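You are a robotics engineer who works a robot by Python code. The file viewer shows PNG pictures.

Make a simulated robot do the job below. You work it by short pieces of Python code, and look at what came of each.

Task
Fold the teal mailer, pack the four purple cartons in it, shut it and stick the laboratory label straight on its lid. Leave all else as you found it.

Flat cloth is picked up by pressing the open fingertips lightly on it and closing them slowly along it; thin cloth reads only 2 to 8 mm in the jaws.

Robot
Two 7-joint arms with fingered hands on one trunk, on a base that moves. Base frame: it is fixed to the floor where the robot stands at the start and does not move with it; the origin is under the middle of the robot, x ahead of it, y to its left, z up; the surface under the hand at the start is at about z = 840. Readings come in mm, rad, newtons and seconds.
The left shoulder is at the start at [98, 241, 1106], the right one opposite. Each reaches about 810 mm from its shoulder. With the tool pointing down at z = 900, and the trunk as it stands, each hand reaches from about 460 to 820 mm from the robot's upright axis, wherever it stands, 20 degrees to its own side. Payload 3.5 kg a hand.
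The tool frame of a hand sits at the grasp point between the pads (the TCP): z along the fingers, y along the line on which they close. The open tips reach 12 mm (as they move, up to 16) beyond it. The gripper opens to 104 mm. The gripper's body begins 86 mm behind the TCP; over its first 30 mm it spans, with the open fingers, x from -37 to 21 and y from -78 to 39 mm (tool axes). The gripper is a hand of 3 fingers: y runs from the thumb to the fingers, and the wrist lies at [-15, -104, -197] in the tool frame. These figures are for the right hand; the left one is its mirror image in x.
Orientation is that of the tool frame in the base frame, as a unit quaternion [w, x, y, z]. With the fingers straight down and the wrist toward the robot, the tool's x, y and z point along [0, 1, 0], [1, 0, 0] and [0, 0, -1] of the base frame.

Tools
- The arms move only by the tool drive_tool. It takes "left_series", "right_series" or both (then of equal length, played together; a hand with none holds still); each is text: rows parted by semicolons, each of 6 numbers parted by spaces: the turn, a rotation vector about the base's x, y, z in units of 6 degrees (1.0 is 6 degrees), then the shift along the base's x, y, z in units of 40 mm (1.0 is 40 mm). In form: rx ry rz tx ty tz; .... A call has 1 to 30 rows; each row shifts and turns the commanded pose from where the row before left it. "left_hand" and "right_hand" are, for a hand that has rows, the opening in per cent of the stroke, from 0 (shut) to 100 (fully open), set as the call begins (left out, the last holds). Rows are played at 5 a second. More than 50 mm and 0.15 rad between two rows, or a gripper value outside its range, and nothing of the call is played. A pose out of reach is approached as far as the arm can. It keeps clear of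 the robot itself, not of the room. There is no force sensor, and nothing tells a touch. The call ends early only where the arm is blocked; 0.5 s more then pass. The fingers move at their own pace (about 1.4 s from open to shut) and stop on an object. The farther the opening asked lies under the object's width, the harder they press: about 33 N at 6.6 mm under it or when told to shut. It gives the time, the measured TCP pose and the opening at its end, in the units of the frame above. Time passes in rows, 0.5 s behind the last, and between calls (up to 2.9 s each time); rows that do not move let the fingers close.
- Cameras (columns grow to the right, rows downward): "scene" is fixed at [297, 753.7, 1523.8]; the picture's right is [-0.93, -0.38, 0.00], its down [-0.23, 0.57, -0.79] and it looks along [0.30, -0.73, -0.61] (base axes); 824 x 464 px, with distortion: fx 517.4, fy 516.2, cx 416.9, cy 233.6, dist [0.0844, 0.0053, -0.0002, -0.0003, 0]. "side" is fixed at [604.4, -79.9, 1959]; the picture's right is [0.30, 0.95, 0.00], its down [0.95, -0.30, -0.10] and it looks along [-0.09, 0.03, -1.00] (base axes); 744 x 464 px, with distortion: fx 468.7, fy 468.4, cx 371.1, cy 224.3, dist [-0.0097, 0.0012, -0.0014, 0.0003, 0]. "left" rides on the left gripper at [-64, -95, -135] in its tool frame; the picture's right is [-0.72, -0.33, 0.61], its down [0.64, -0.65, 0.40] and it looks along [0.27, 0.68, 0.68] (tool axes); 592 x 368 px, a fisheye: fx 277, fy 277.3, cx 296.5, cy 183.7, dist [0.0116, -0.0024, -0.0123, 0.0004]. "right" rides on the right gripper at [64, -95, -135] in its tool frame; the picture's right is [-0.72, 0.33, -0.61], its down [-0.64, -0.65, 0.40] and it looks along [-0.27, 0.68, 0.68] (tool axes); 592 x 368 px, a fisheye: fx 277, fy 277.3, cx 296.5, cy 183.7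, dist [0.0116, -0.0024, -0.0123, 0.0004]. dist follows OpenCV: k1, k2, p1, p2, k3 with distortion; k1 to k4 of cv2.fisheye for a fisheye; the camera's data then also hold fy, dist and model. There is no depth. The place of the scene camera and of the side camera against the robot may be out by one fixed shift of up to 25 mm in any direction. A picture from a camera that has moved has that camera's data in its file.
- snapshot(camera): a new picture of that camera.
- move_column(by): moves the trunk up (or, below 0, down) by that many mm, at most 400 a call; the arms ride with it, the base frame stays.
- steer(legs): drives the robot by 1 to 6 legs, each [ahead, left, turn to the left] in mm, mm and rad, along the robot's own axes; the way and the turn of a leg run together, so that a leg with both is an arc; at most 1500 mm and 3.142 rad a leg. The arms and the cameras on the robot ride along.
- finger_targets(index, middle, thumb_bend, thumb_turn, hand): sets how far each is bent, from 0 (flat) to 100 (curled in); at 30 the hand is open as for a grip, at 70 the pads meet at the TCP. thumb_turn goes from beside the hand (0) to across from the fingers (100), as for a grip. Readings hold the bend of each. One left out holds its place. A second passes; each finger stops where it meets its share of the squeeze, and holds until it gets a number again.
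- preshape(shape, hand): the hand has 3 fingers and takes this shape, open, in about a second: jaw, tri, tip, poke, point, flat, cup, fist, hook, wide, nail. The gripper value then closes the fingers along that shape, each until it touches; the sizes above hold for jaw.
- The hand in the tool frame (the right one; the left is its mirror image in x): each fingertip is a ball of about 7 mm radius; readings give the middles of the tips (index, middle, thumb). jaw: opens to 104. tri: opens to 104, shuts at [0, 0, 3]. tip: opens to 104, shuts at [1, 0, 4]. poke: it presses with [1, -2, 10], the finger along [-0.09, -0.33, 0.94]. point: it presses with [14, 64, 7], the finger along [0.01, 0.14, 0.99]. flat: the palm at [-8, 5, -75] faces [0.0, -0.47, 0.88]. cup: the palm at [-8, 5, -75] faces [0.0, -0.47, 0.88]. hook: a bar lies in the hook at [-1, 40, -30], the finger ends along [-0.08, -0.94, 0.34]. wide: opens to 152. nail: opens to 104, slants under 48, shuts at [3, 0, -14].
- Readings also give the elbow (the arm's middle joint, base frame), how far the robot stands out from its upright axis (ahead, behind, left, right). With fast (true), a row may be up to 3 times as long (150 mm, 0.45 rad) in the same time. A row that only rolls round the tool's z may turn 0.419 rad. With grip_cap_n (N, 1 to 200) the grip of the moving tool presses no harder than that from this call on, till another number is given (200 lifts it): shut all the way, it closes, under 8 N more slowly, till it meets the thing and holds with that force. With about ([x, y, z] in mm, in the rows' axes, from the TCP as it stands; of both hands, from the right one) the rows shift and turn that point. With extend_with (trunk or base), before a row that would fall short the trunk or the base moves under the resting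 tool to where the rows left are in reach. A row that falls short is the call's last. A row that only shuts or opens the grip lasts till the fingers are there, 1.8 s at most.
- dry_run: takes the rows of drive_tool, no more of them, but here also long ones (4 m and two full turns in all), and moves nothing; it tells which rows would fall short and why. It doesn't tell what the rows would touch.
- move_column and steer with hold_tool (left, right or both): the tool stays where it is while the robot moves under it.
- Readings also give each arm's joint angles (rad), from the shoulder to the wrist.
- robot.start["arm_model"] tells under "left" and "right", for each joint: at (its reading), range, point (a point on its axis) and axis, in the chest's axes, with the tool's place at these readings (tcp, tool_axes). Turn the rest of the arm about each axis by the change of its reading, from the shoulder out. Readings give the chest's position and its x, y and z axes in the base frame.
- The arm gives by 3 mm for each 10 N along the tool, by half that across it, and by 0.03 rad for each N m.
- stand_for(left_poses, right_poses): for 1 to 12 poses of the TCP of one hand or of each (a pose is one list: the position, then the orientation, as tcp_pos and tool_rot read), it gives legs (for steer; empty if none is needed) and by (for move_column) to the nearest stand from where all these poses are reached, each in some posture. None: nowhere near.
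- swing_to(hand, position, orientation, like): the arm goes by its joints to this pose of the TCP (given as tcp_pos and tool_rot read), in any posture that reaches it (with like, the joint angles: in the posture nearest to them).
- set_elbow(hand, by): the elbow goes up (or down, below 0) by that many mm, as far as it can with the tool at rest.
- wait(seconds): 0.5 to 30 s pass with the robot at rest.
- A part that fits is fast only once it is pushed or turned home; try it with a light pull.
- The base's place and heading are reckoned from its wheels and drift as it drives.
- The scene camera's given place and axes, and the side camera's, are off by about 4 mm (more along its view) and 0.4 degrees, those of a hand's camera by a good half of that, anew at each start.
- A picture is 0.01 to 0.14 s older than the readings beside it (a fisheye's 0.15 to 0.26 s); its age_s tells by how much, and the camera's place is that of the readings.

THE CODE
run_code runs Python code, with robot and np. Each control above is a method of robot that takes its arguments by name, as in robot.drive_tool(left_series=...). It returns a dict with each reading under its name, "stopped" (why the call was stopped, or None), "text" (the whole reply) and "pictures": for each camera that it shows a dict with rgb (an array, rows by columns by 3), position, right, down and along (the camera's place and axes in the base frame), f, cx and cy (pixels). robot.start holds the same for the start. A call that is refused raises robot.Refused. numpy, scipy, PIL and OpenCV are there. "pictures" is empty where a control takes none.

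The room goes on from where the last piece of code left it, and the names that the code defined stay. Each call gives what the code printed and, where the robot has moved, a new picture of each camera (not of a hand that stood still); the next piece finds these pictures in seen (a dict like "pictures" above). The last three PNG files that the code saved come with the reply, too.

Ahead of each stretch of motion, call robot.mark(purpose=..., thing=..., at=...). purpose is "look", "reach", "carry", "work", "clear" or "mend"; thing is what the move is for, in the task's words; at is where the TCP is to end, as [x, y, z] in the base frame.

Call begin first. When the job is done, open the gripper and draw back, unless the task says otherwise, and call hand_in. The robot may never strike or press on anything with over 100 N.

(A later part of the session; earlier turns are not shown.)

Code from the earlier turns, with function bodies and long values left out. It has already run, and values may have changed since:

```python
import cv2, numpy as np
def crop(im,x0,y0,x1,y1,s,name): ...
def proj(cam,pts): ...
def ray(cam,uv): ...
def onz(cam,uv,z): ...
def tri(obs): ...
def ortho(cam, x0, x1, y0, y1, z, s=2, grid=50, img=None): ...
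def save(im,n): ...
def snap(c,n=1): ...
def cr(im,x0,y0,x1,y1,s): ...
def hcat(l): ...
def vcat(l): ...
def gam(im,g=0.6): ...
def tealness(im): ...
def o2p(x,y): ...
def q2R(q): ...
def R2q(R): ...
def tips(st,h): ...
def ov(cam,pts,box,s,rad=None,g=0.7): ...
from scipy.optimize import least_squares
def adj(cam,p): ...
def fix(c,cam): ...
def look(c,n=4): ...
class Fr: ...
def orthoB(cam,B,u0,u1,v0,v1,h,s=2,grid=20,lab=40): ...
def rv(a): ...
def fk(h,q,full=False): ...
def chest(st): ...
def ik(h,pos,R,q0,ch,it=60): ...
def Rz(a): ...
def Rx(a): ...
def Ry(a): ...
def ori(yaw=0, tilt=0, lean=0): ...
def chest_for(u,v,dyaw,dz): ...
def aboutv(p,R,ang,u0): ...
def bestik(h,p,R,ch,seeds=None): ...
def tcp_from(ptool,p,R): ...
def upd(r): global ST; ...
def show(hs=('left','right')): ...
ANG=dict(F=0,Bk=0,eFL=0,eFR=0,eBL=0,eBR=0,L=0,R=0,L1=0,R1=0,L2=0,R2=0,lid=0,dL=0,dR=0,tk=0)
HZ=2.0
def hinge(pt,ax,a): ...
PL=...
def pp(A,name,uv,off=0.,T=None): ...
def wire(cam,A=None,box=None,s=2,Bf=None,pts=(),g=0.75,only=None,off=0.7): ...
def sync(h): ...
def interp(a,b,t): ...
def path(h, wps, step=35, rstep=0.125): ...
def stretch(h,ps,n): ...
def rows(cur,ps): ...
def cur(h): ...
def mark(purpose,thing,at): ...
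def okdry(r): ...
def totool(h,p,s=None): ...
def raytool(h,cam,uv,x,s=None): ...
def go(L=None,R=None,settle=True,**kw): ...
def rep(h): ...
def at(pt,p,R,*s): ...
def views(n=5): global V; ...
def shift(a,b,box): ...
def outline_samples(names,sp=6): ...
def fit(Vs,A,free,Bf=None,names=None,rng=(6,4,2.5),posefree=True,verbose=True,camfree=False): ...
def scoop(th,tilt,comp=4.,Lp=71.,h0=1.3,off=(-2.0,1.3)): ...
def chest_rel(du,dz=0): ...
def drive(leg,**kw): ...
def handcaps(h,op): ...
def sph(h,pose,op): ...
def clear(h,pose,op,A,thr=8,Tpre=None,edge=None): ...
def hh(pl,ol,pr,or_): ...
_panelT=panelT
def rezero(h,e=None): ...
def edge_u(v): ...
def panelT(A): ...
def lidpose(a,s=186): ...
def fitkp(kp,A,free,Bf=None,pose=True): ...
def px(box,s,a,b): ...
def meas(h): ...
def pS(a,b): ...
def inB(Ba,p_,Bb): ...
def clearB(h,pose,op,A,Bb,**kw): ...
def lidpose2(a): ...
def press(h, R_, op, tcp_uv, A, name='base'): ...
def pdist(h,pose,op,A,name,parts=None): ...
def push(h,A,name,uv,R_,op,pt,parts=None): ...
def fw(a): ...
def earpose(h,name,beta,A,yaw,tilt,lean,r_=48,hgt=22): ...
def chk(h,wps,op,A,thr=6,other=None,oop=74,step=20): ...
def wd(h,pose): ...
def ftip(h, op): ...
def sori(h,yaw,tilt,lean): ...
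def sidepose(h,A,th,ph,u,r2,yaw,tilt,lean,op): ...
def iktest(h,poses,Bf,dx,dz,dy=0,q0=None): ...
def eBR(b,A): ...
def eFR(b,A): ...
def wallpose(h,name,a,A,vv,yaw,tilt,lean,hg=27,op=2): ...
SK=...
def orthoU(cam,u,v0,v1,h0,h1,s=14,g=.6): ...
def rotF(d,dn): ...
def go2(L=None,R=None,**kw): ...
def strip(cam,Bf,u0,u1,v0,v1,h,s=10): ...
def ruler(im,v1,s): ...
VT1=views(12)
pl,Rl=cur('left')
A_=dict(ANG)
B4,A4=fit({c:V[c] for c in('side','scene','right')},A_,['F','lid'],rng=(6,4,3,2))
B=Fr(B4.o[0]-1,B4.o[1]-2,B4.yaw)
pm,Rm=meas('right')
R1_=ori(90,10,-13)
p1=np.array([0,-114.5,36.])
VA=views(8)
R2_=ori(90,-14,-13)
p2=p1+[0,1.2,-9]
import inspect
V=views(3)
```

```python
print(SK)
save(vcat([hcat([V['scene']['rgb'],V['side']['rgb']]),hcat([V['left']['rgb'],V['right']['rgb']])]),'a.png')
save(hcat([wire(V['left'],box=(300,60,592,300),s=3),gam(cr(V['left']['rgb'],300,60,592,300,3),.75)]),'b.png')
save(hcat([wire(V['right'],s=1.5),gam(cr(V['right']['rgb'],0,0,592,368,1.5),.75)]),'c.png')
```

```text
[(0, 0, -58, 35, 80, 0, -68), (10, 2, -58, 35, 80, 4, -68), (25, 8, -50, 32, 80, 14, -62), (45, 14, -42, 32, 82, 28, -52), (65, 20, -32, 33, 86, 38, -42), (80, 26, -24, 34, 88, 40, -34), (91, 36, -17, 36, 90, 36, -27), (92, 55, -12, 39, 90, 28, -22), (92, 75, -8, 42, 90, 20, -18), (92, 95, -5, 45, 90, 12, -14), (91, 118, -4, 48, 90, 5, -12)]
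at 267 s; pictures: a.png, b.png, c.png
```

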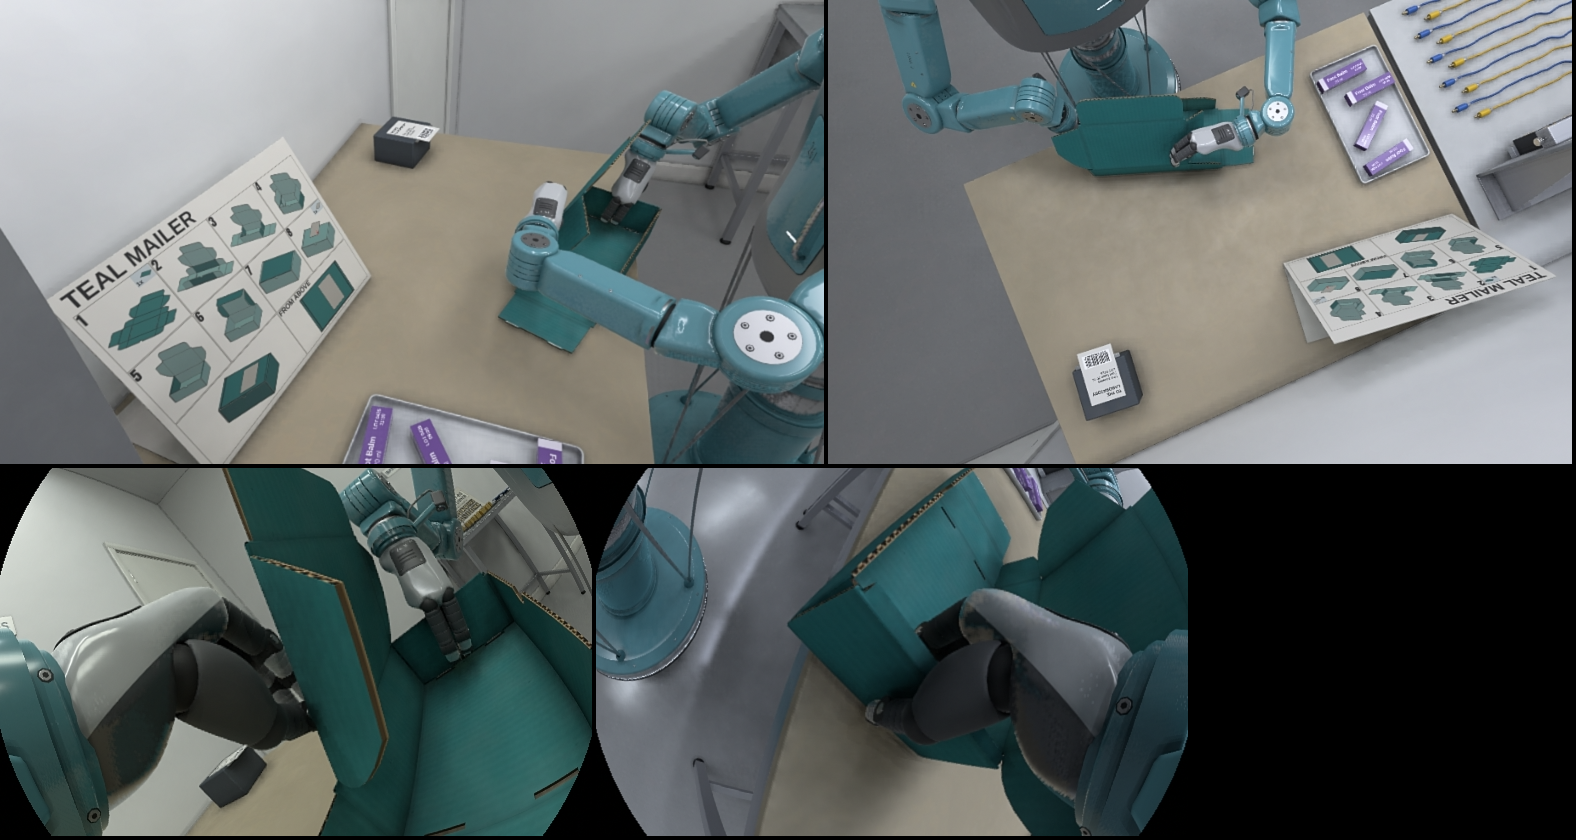

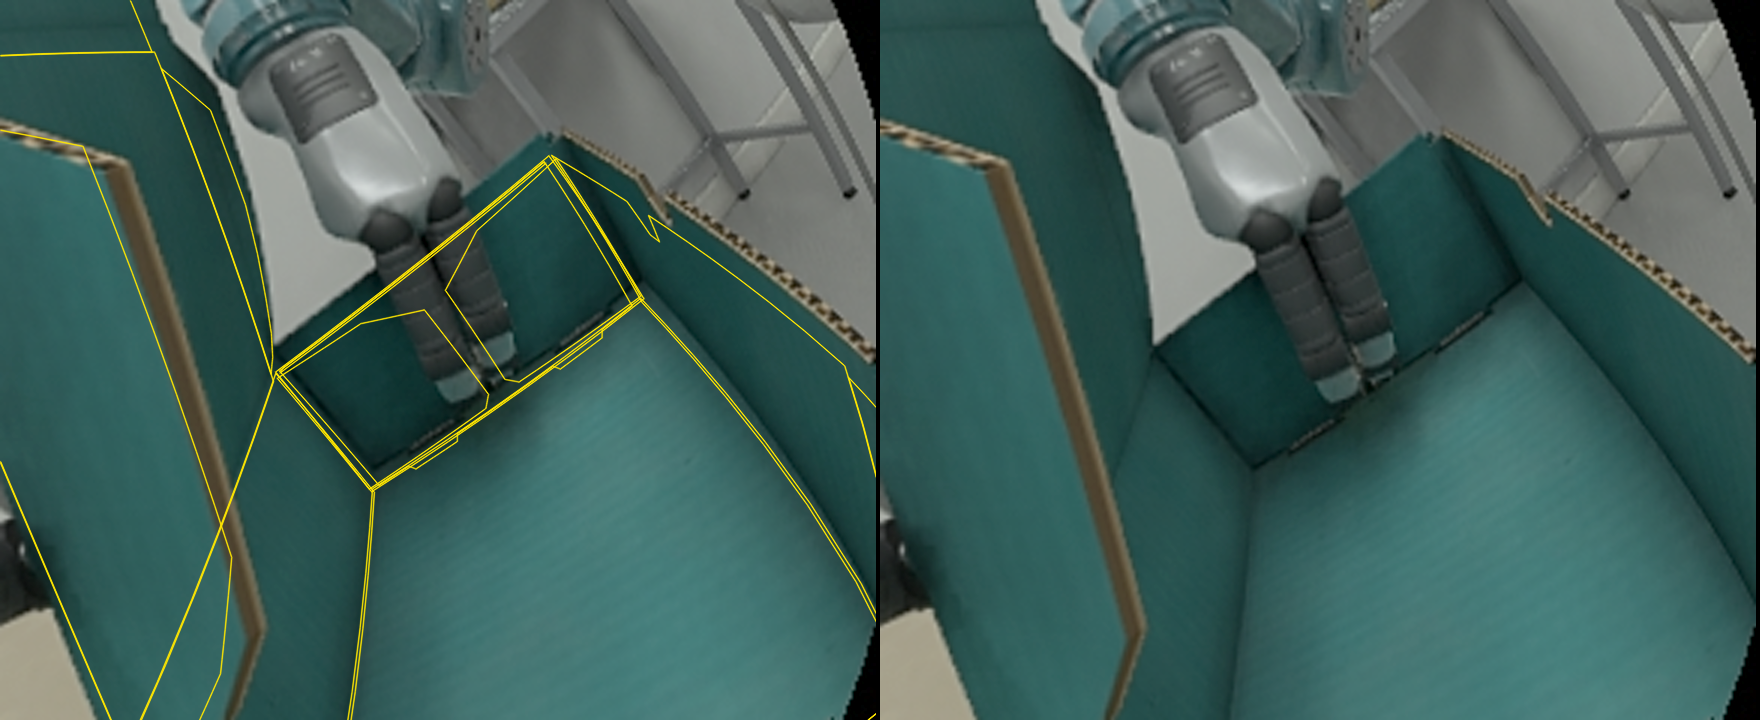

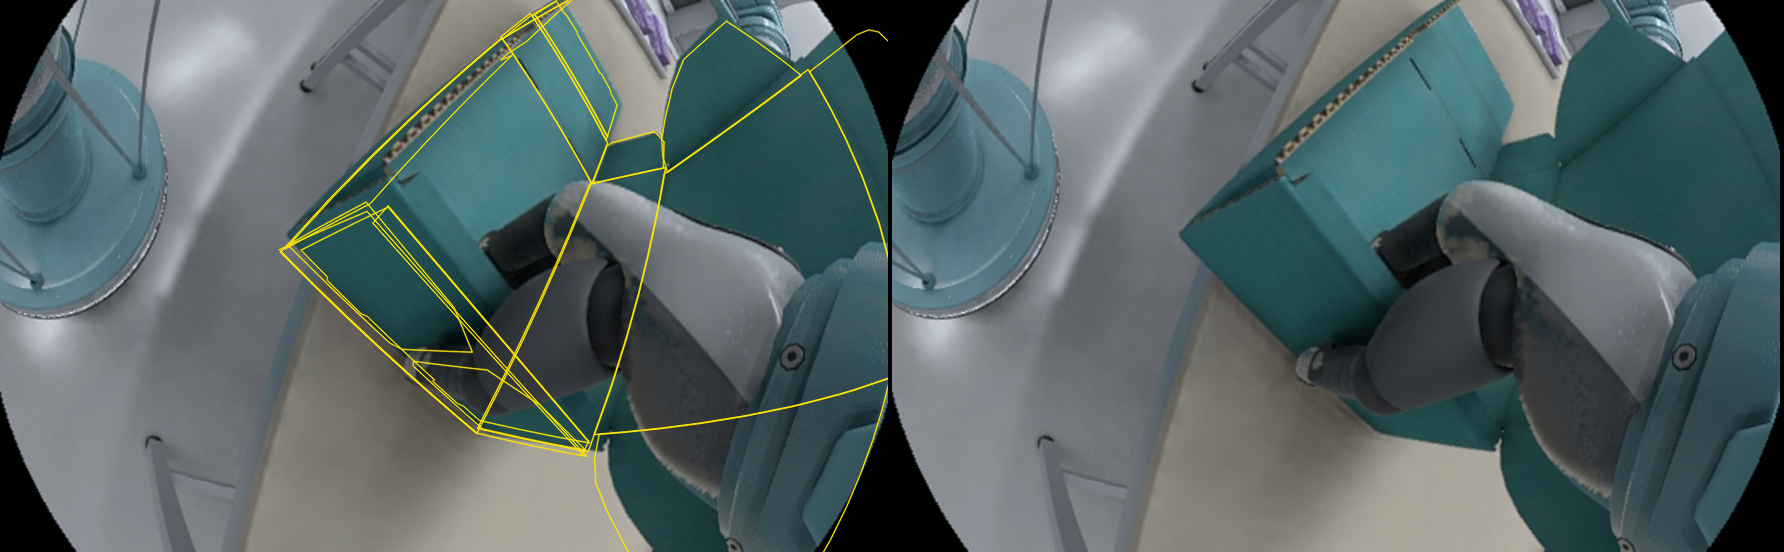

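```python
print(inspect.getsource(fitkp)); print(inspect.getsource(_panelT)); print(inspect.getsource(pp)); print(PL); print(HZ)
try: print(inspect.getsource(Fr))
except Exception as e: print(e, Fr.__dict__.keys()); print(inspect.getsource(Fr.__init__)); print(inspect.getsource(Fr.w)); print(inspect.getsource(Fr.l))
show()
save(hcat([gam(cr(V['left']['rgb'],380,90,530,230,6),.6),gam(cr(V['right']['rgb'],180,60,330,200,6),.6)]),'a.png')
save(hcat([wire(V['scene'],box=(480,110,700,370),s=3),wire(V['side'],box=(200,70,460,200),s=3)]),'b.png')
```

```text
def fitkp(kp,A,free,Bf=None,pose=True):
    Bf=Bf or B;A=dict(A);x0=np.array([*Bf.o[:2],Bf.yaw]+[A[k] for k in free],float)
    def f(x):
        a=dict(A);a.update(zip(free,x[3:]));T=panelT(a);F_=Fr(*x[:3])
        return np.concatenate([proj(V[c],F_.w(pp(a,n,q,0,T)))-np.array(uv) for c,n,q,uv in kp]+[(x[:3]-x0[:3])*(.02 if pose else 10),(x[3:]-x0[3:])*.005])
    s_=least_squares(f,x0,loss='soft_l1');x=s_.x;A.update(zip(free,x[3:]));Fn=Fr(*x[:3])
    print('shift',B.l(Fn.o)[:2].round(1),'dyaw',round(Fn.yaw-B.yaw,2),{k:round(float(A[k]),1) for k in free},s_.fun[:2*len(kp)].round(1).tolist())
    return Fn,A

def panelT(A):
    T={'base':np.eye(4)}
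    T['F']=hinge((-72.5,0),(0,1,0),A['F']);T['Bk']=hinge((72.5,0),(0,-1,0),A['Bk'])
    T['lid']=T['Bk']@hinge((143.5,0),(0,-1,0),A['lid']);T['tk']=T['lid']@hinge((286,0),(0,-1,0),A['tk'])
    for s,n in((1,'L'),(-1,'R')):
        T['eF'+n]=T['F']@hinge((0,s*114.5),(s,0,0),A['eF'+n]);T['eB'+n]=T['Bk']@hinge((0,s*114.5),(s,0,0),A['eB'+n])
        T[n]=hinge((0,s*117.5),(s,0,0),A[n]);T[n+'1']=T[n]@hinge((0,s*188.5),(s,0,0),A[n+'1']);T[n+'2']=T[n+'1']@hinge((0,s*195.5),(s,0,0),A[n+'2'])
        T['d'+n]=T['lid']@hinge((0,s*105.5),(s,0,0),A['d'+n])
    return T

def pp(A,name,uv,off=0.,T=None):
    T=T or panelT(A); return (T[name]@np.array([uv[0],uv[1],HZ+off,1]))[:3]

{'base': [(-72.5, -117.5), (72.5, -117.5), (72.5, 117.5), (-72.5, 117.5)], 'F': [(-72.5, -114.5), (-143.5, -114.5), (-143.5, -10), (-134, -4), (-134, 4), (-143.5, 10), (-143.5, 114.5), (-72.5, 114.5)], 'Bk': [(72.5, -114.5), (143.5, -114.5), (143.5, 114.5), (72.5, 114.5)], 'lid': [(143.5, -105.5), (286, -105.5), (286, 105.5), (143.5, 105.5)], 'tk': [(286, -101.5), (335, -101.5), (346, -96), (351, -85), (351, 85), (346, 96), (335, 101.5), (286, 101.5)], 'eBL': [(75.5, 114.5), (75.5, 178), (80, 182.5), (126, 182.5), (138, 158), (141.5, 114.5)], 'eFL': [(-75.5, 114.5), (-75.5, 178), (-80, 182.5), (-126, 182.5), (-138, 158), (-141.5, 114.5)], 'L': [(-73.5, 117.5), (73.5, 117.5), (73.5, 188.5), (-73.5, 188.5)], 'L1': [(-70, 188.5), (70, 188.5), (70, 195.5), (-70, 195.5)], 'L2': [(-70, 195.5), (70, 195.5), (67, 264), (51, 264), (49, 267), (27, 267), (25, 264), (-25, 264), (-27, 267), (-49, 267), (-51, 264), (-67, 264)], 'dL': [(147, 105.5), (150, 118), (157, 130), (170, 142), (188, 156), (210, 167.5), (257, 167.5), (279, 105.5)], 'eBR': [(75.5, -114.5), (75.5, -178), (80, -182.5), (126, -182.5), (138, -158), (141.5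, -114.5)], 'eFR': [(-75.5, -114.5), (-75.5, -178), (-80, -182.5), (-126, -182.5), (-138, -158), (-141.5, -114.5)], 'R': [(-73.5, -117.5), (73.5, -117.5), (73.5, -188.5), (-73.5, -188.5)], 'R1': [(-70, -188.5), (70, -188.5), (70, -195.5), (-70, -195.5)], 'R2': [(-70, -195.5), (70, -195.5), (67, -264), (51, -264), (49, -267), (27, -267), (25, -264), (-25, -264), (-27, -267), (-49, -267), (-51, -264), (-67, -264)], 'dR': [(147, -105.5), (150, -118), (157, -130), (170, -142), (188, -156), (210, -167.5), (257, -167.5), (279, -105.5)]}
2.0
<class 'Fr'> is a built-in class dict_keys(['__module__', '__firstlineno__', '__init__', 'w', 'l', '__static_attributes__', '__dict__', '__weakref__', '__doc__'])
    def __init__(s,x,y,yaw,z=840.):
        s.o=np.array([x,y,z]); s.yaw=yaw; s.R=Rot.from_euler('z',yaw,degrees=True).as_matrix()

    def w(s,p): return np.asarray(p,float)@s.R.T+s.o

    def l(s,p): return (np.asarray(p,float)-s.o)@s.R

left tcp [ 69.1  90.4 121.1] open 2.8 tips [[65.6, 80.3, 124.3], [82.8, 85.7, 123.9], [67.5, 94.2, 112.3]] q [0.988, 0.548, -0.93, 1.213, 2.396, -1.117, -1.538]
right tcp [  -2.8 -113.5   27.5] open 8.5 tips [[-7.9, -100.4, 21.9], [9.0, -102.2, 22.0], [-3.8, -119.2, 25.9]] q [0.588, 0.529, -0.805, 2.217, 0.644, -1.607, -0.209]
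at 267 s; pictures: a.png, b.png
```

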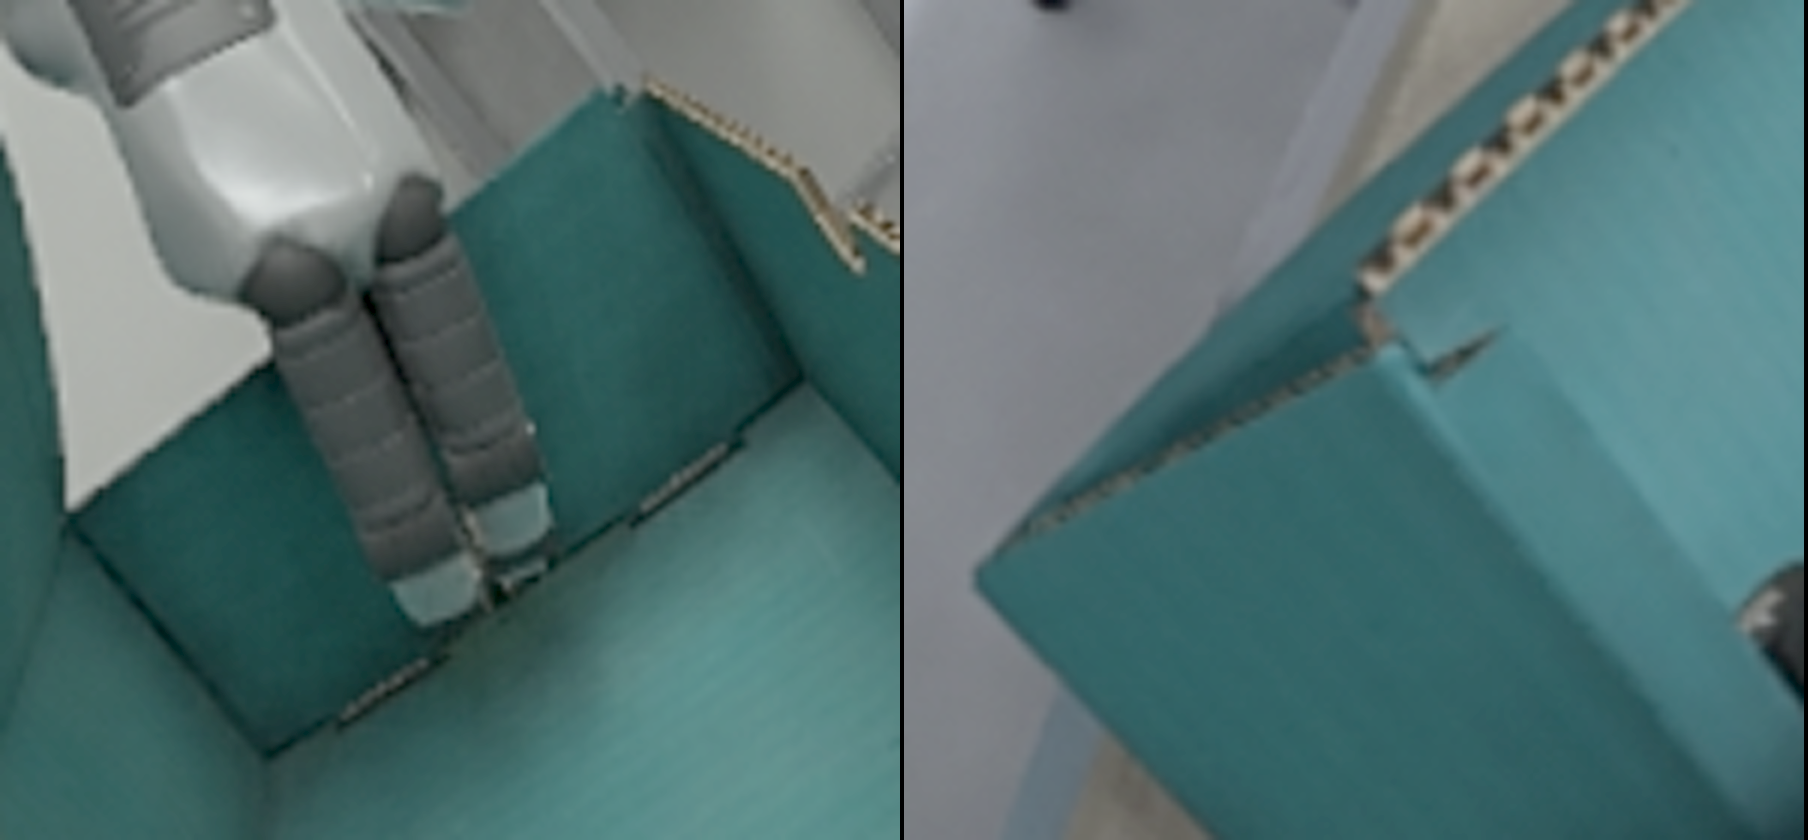

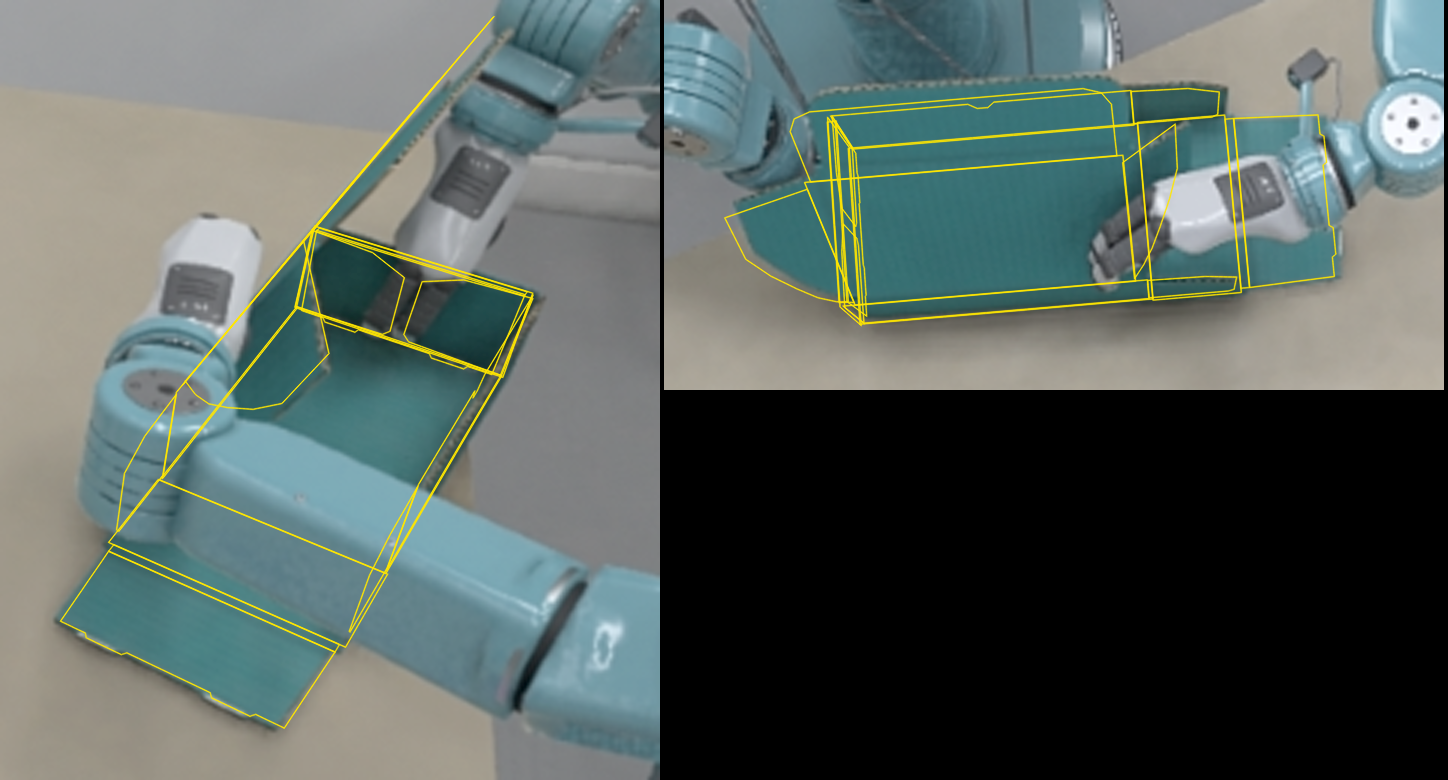

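```python
def cp(x,y,x0,y0,s): return ((x+.5)/s-.5+x0,(y+.5)/s-.5+y0)
def fit6(kp,A,free,Bf=None):
    Bf=Bf or B;A=dict(A);x0=np.array([0.]*6+[A[k] for k in free]+[0.]*6)
    def mk(x):
        F_=Fr(0,0,Bf.yaw);F_.o=Bf.w(x[:3]);F_.R=Bf.R@rv(np.radians(x[3:6]));F_.yaw=Bf.yaw+x[5];return F_
    def f(x):
        a=dict(A);a.update(zip(free,x[6:]));T=panelT(a);F_=mk(x);of={'left':x[-6:-3],'right':x[-3:]}
        return np.concatenate([proj(V[c],F_.w(pp(a,n,q,o,T))+of.get(c,0))-np.array(uv) for c,n,q,o,uv in kp]+[x[:6]*.01,(x[6:-6]-x0[6:-6])*.02,x[-6:]/1.5])
    s_=least_squares(f,x0,loss='soft_l1');x=s_.x;A.update(zip(free,x[6:]))
    print('d',x[:3].round(1),'rot',x[3:6].round(2),{k:round(float(A[k]),1) for k in free},x[-6:].round(1));print(s_.fun[:2*len(kp)].reshape(-1,2).round(1).tolist())
    return mk(x),A
l=lambda x,y:cp(x,y,380,90,6);r_=lambda x,y:cp(x-904,y,180,60,6);r2=lambda x,y:cp(x-892,y,0,0,1.5)
kp=[('left','R2',(70,-195.5),-1,l(70,512)),('left','R2',(-70,-195.5),-1,l(603,88)),('left','R2',(67,-264),-1,l(268,750)),('left','R2',(-67,-264),-1,l(800,372)),('left','F',(-143.5,-114.5),0,l(645,82)),
('left','base',(-54,110.6),0,(577,300)),('left','base',(-23,110.6),0,(535,328)),('left','base',(23,110.6),0,(464,357)),
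('right','R',(-73.5,-117.5),-1.5,r_(975,575)),('right','R',(-73.5,-188.5),-1,r_(1385,348)),('right','F',(-143.5,-114.5),-1,r_(1368,280)),
('right','base',(-54,110.6),0,r2(1411,58)),('right','base',(-23,110.6),0,r2(1431,90)),('right','base',(23,110.6),0,r2(1461,140)),('right','base',(54,110.6),0,r2(1475,166)),
('right','R',(73.5,-117.5),-1.5,r2(1383,433)),('right','R',(73.5,-188.5),-1,r2(1498,449))]
A=dict(ANG);A['R1']=72;A['R2']=110
F6,A6=fit6(kp,A,['F','R'])
for p in [(-72,-117,0),(72,-117,0),(72,117,0),(-72,117,0)]: print(p,B.l(F6.w(p)).round(1))
save(hcat([wire(V['left'],A6,box=(300,60,592,368),s=2.5,Bf=F6),wire(V['right'],A6,s=2,Bf=F6)]),'a.png')
```

```text
d [-1.8  3.9  6.6] rot [-1.21 -0.7  -1.13] {'F': 86.9, 'R': 90.7} [-1.4 -0.2 -0.3  1.4  0.2  0.3]
[[-0.9, 0.5], [1.5, 0.3], [0.2, -1.1], [-2.3, 2.0], [-1.3, -1.2], [2.4, 0.7], [-1.0, -0.2], [0.5, -0.3], [-0.3, 0.8], [-0.3, 0.2], [0.5, -0.5], [-0.3, -0.2], [0.6, 0.4], [-0.2, -1.5], [2.0, 1.3], [-1.8, -0.4], [0.0, -0.2]]
(-72, -117, 0) [ -76.1 -111.6    8.2]
(72, -117, 0) [  67.9 -114.5   10. ]
(72, 117, 0) [ 72.5 119.4   5.1]
(-72, 117, 0) [-71.4 122.3   3.3]
at 267 s; pictures: a.png
```

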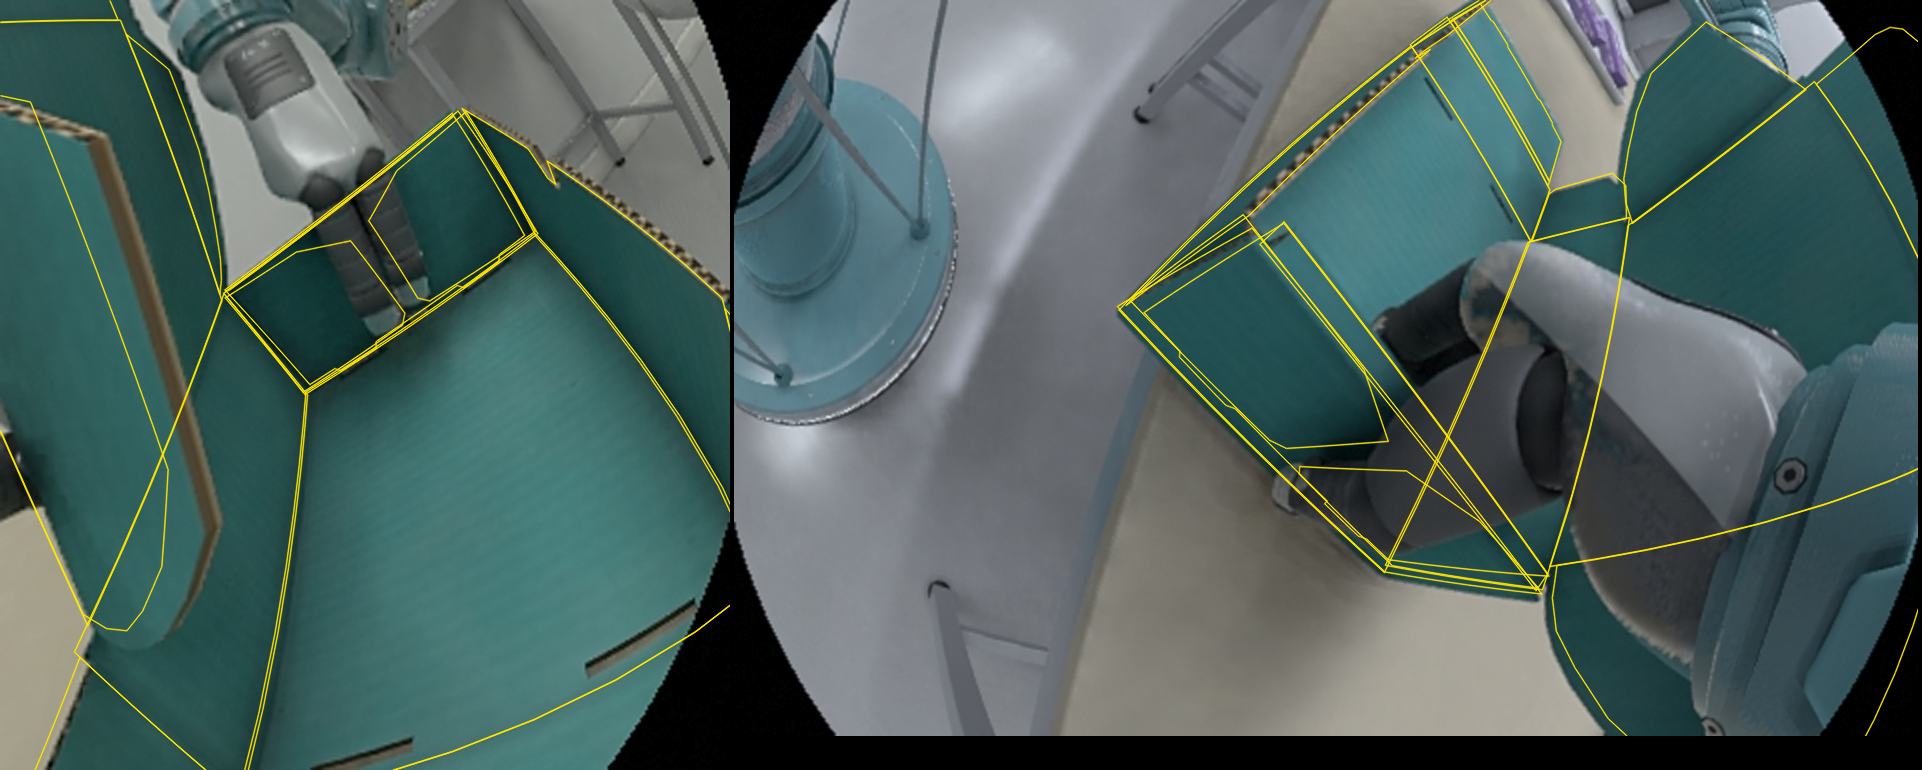

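```python
p,R_=cur('right');print(p)
mark('work','teal mailer: right inner wall, tabs into slots',p+[0,0,-19])
go(R=[(p+[0,0,-8],R_,4),(p+[0,0,-19],R_,3)],hold=2)
V['left']=look('left',4);V['right']=look('right',4);rep('right')
save(hcat([gam(cr(V['left']['rgb'],380,90,530,240,6),.6),gam(cr(V['right']['rgb'],180,60,330,200,6),.6)]),'a.png')
```

```text
[ 2.41003238e-14 -1.13300000e+02  2.70000000e+01]
right err [-4.3  0.5 12.4] [0.5 0.1 0.6] fkerr [-4.8  1.  11.1] ft [[6.1, 13.8, 1.1], [-15.3, 11.8, 3.5], [-0.5, -6.2, 3.0]]
right tcp [  -4.3 -112.8   20.4] open 8.5 tips [[-9.4, -99.6, 14.9], [11.9, -101.9, 17.8], [-3.4, -119.5, 19.1]] q [0.569, 0.534, -0.817, 2.206, 0.623, -1.569, -0.222]
right err [-4.3  0.5 12.4] [0.5 0.1 0.6] fkerr [-4.8  1.  11.1] ft [[6.1, 13.8, 1.1], [-15.3, 11.8, 3.5], [-0.5, -6.2, 3.0]]
right tcp [  -4.3 -112.8   20.4] open 8.5 tips [[-9.4, -99.6, 14.9], [11.9, -101.9, 17.8], [-3.4, -119.5, 19.1]] q [0.569, 0.534, -0.817, 2.206, 0.623, -1.569, -0.222]
at 269 s; pictures: scene, right, side, a.png
```

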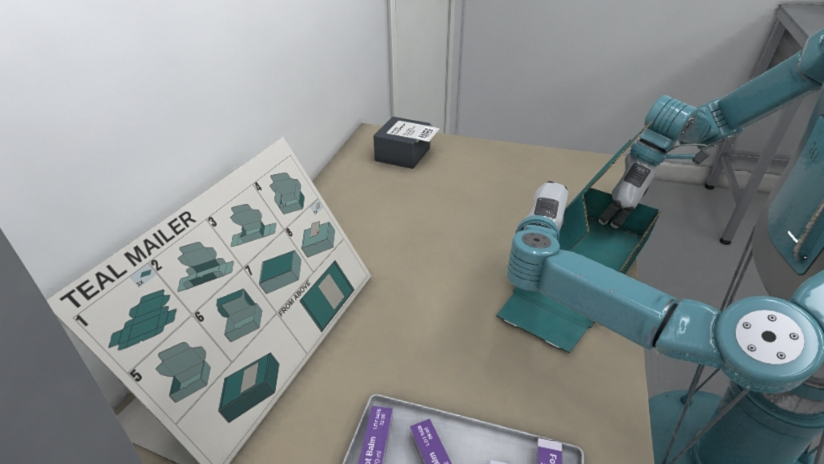

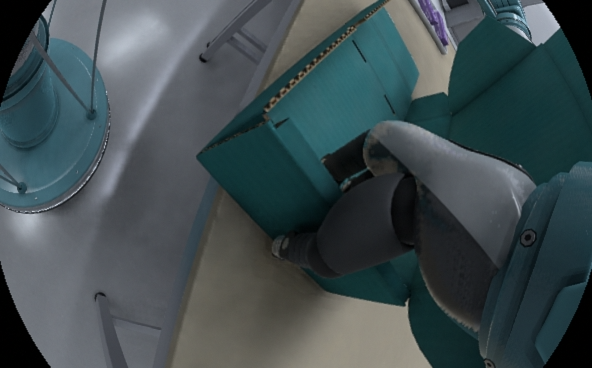

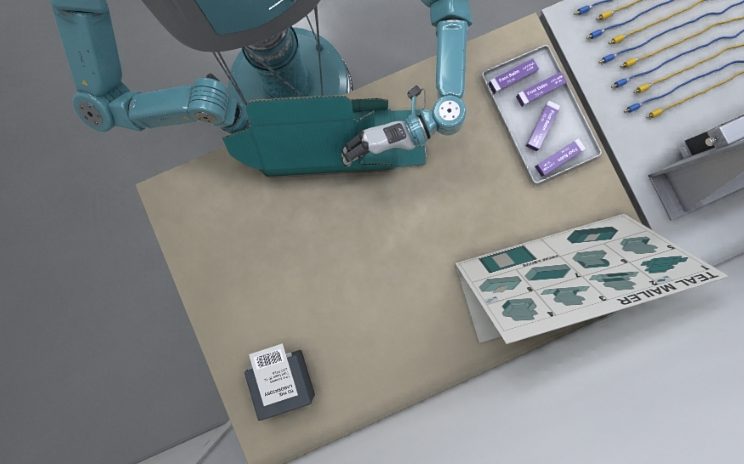

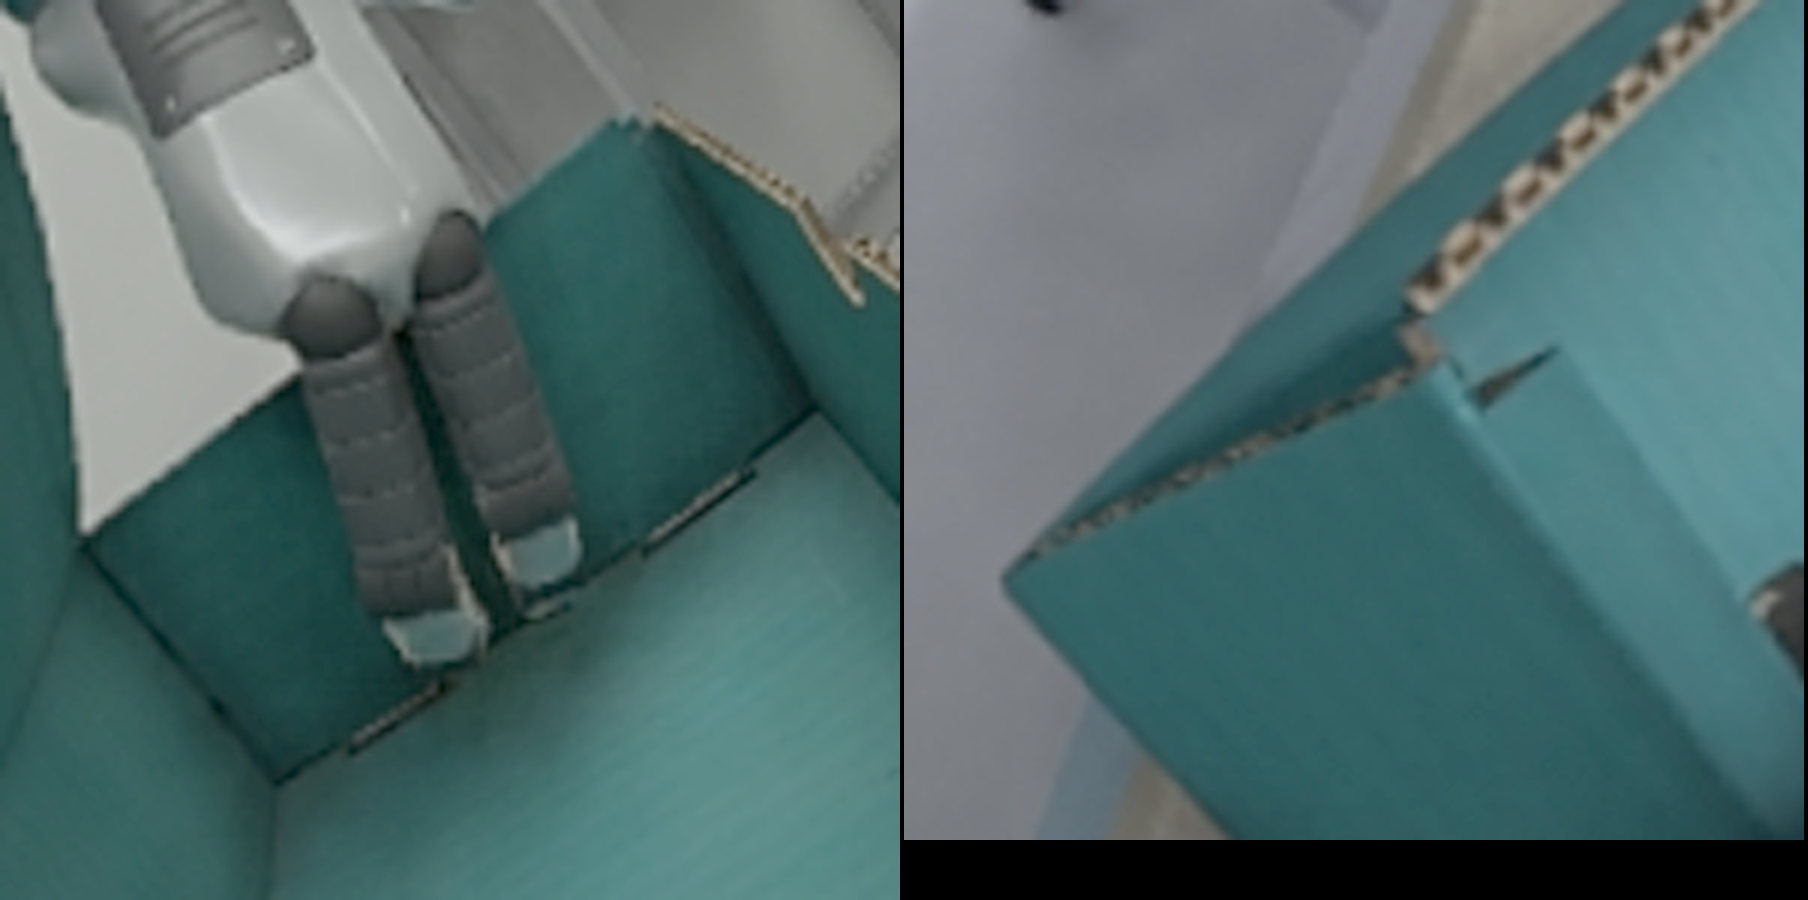

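```python
V['left']=look('left',16);V['right']=look('right',16)
def z(im,x0,y0,x1,y1,s,g=.55,it=cv2.INTER_LANCZOS4):
    a=cv2.resize(im[y0:y1,x0:x1],None,fx=s,fy=s,interpolation=it);return gam(a,g)
save(hcat([z(V['left']['rgb'],420,190,470,230,18),z(V['left']['rgb'],475,150,525,190,18)]),'a.png')
save(hcat([z(V['right']['rgb'],250,100,300,145,18),z(V['left']['rgb'],465,95,510,135,18)]),'b.png')
save(hcat([z(V['left']['rgb'],510,280,592,345,10),z(V['right']['rgb'],380,270,430,320,14)]),'c.png')
print(B.l(V['left']['position']),B.l(V['right']['position']))
```

```text
[-41.82333574 219.71171353 146.50481724] [ -99.25220512 -173.87716736  154.35654371]
at 269 s; pictures: a.png, b.png, c.png
```

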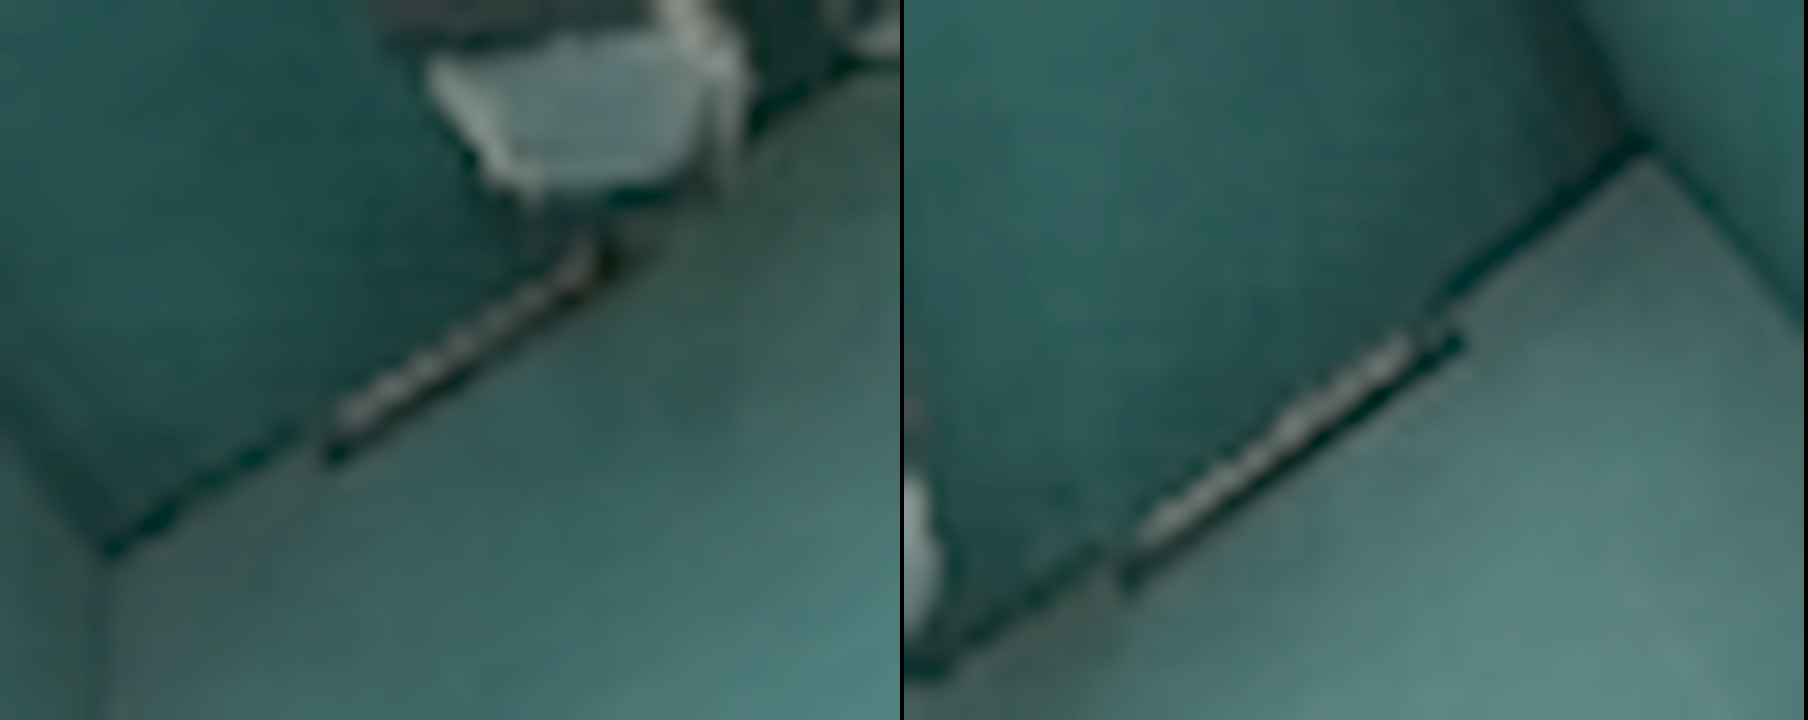

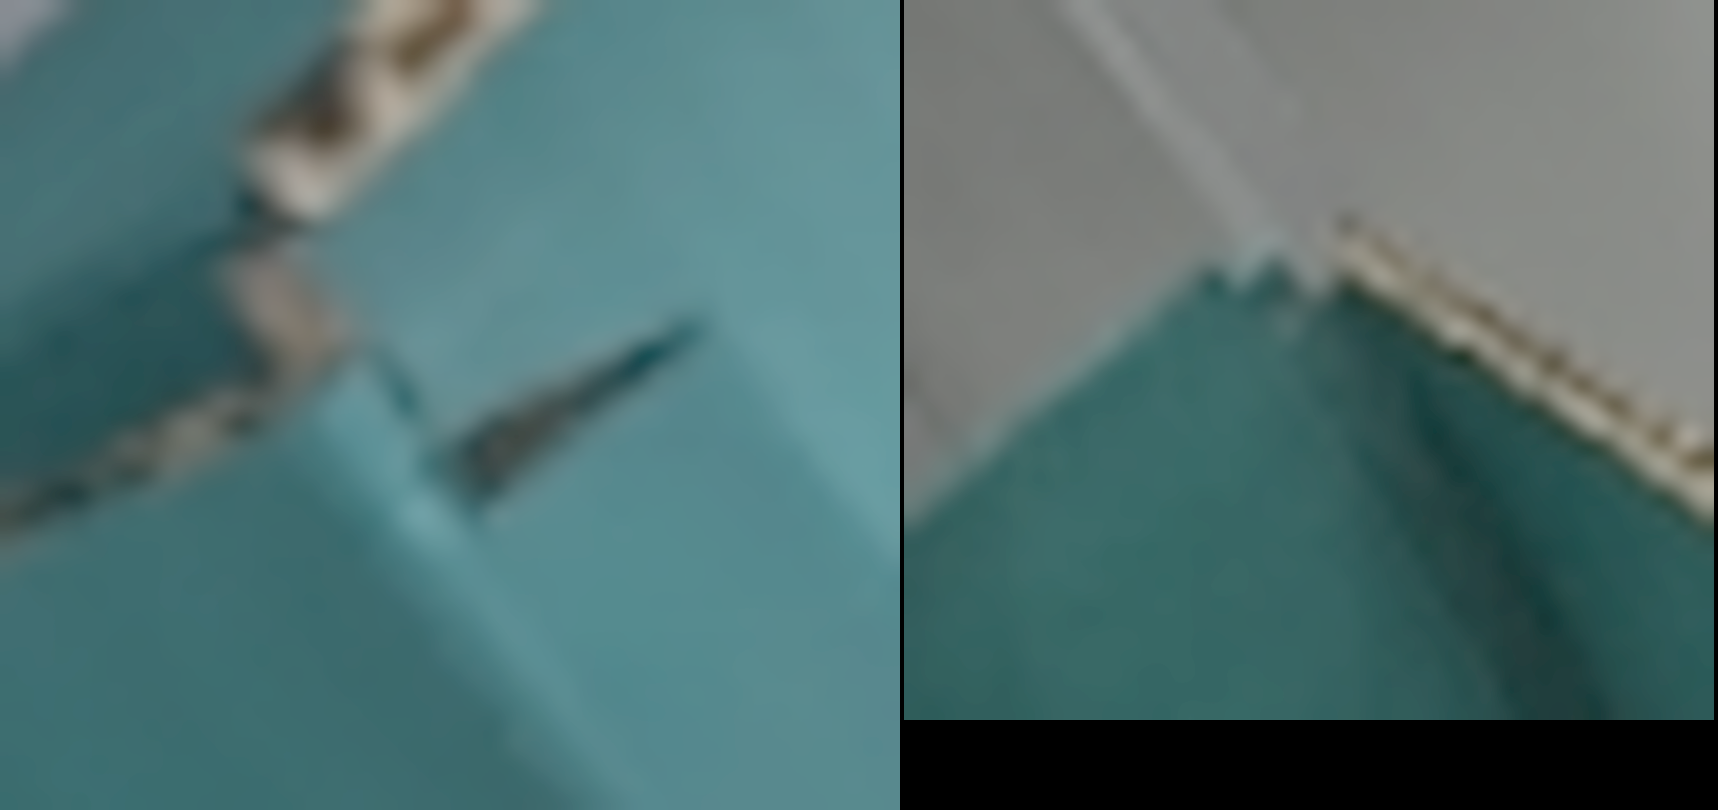

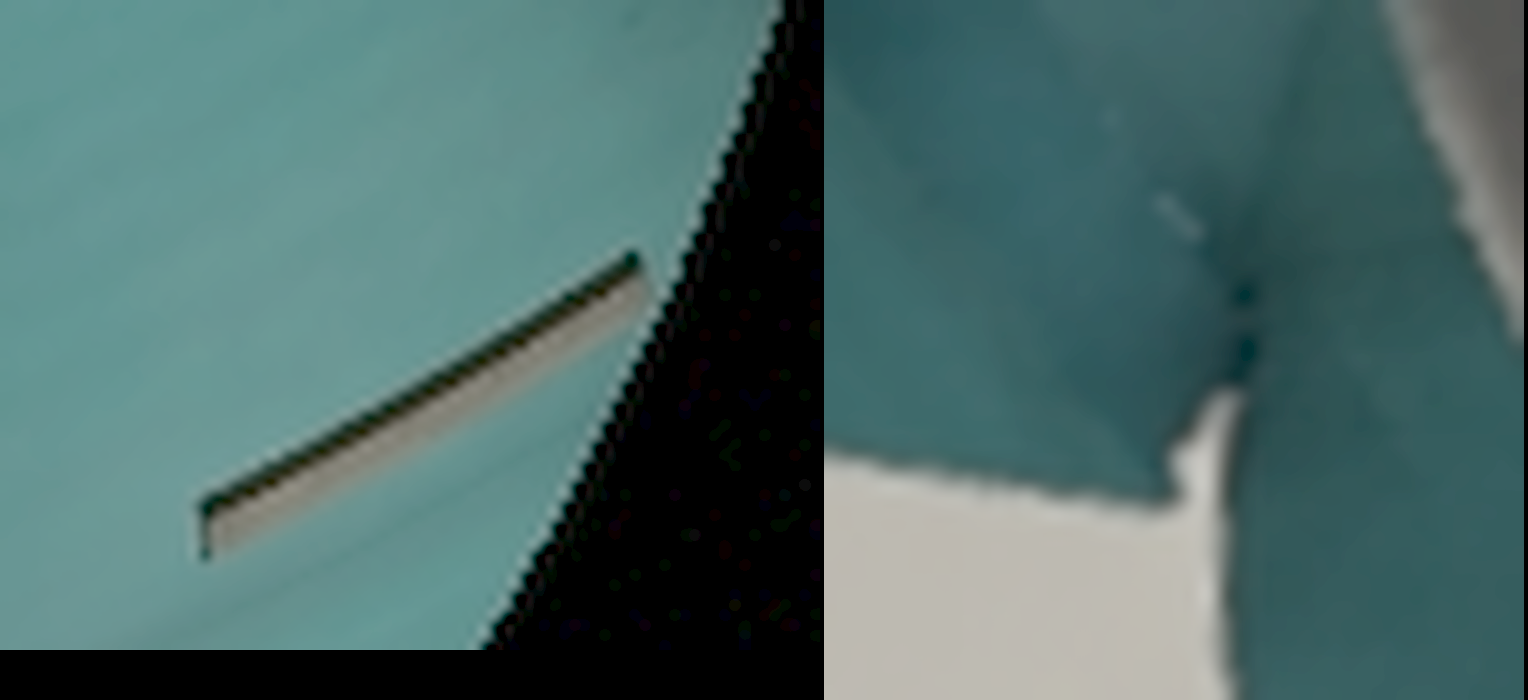

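```python
V['scene']=look('scene',16);V['side']=look('side',16)
save(hcat([z(V['scene']['rgb'],495,305,585,360,11,.8),z(V['side']['rgb'],405,110,445,175,11,.8)]),'a.png')
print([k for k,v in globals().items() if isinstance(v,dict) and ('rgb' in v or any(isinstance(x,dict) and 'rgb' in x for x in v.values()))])
import glob,os;print(glob.glob('*.png'))
```

```text
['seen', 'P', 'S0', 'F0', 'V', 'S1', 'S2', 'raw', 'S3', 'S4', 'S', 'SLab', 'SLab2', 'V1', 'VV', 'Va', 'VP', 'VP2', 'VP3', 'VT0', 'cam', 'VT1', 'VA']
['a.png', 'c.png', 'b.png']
at 269 s; pictures: a.png
```

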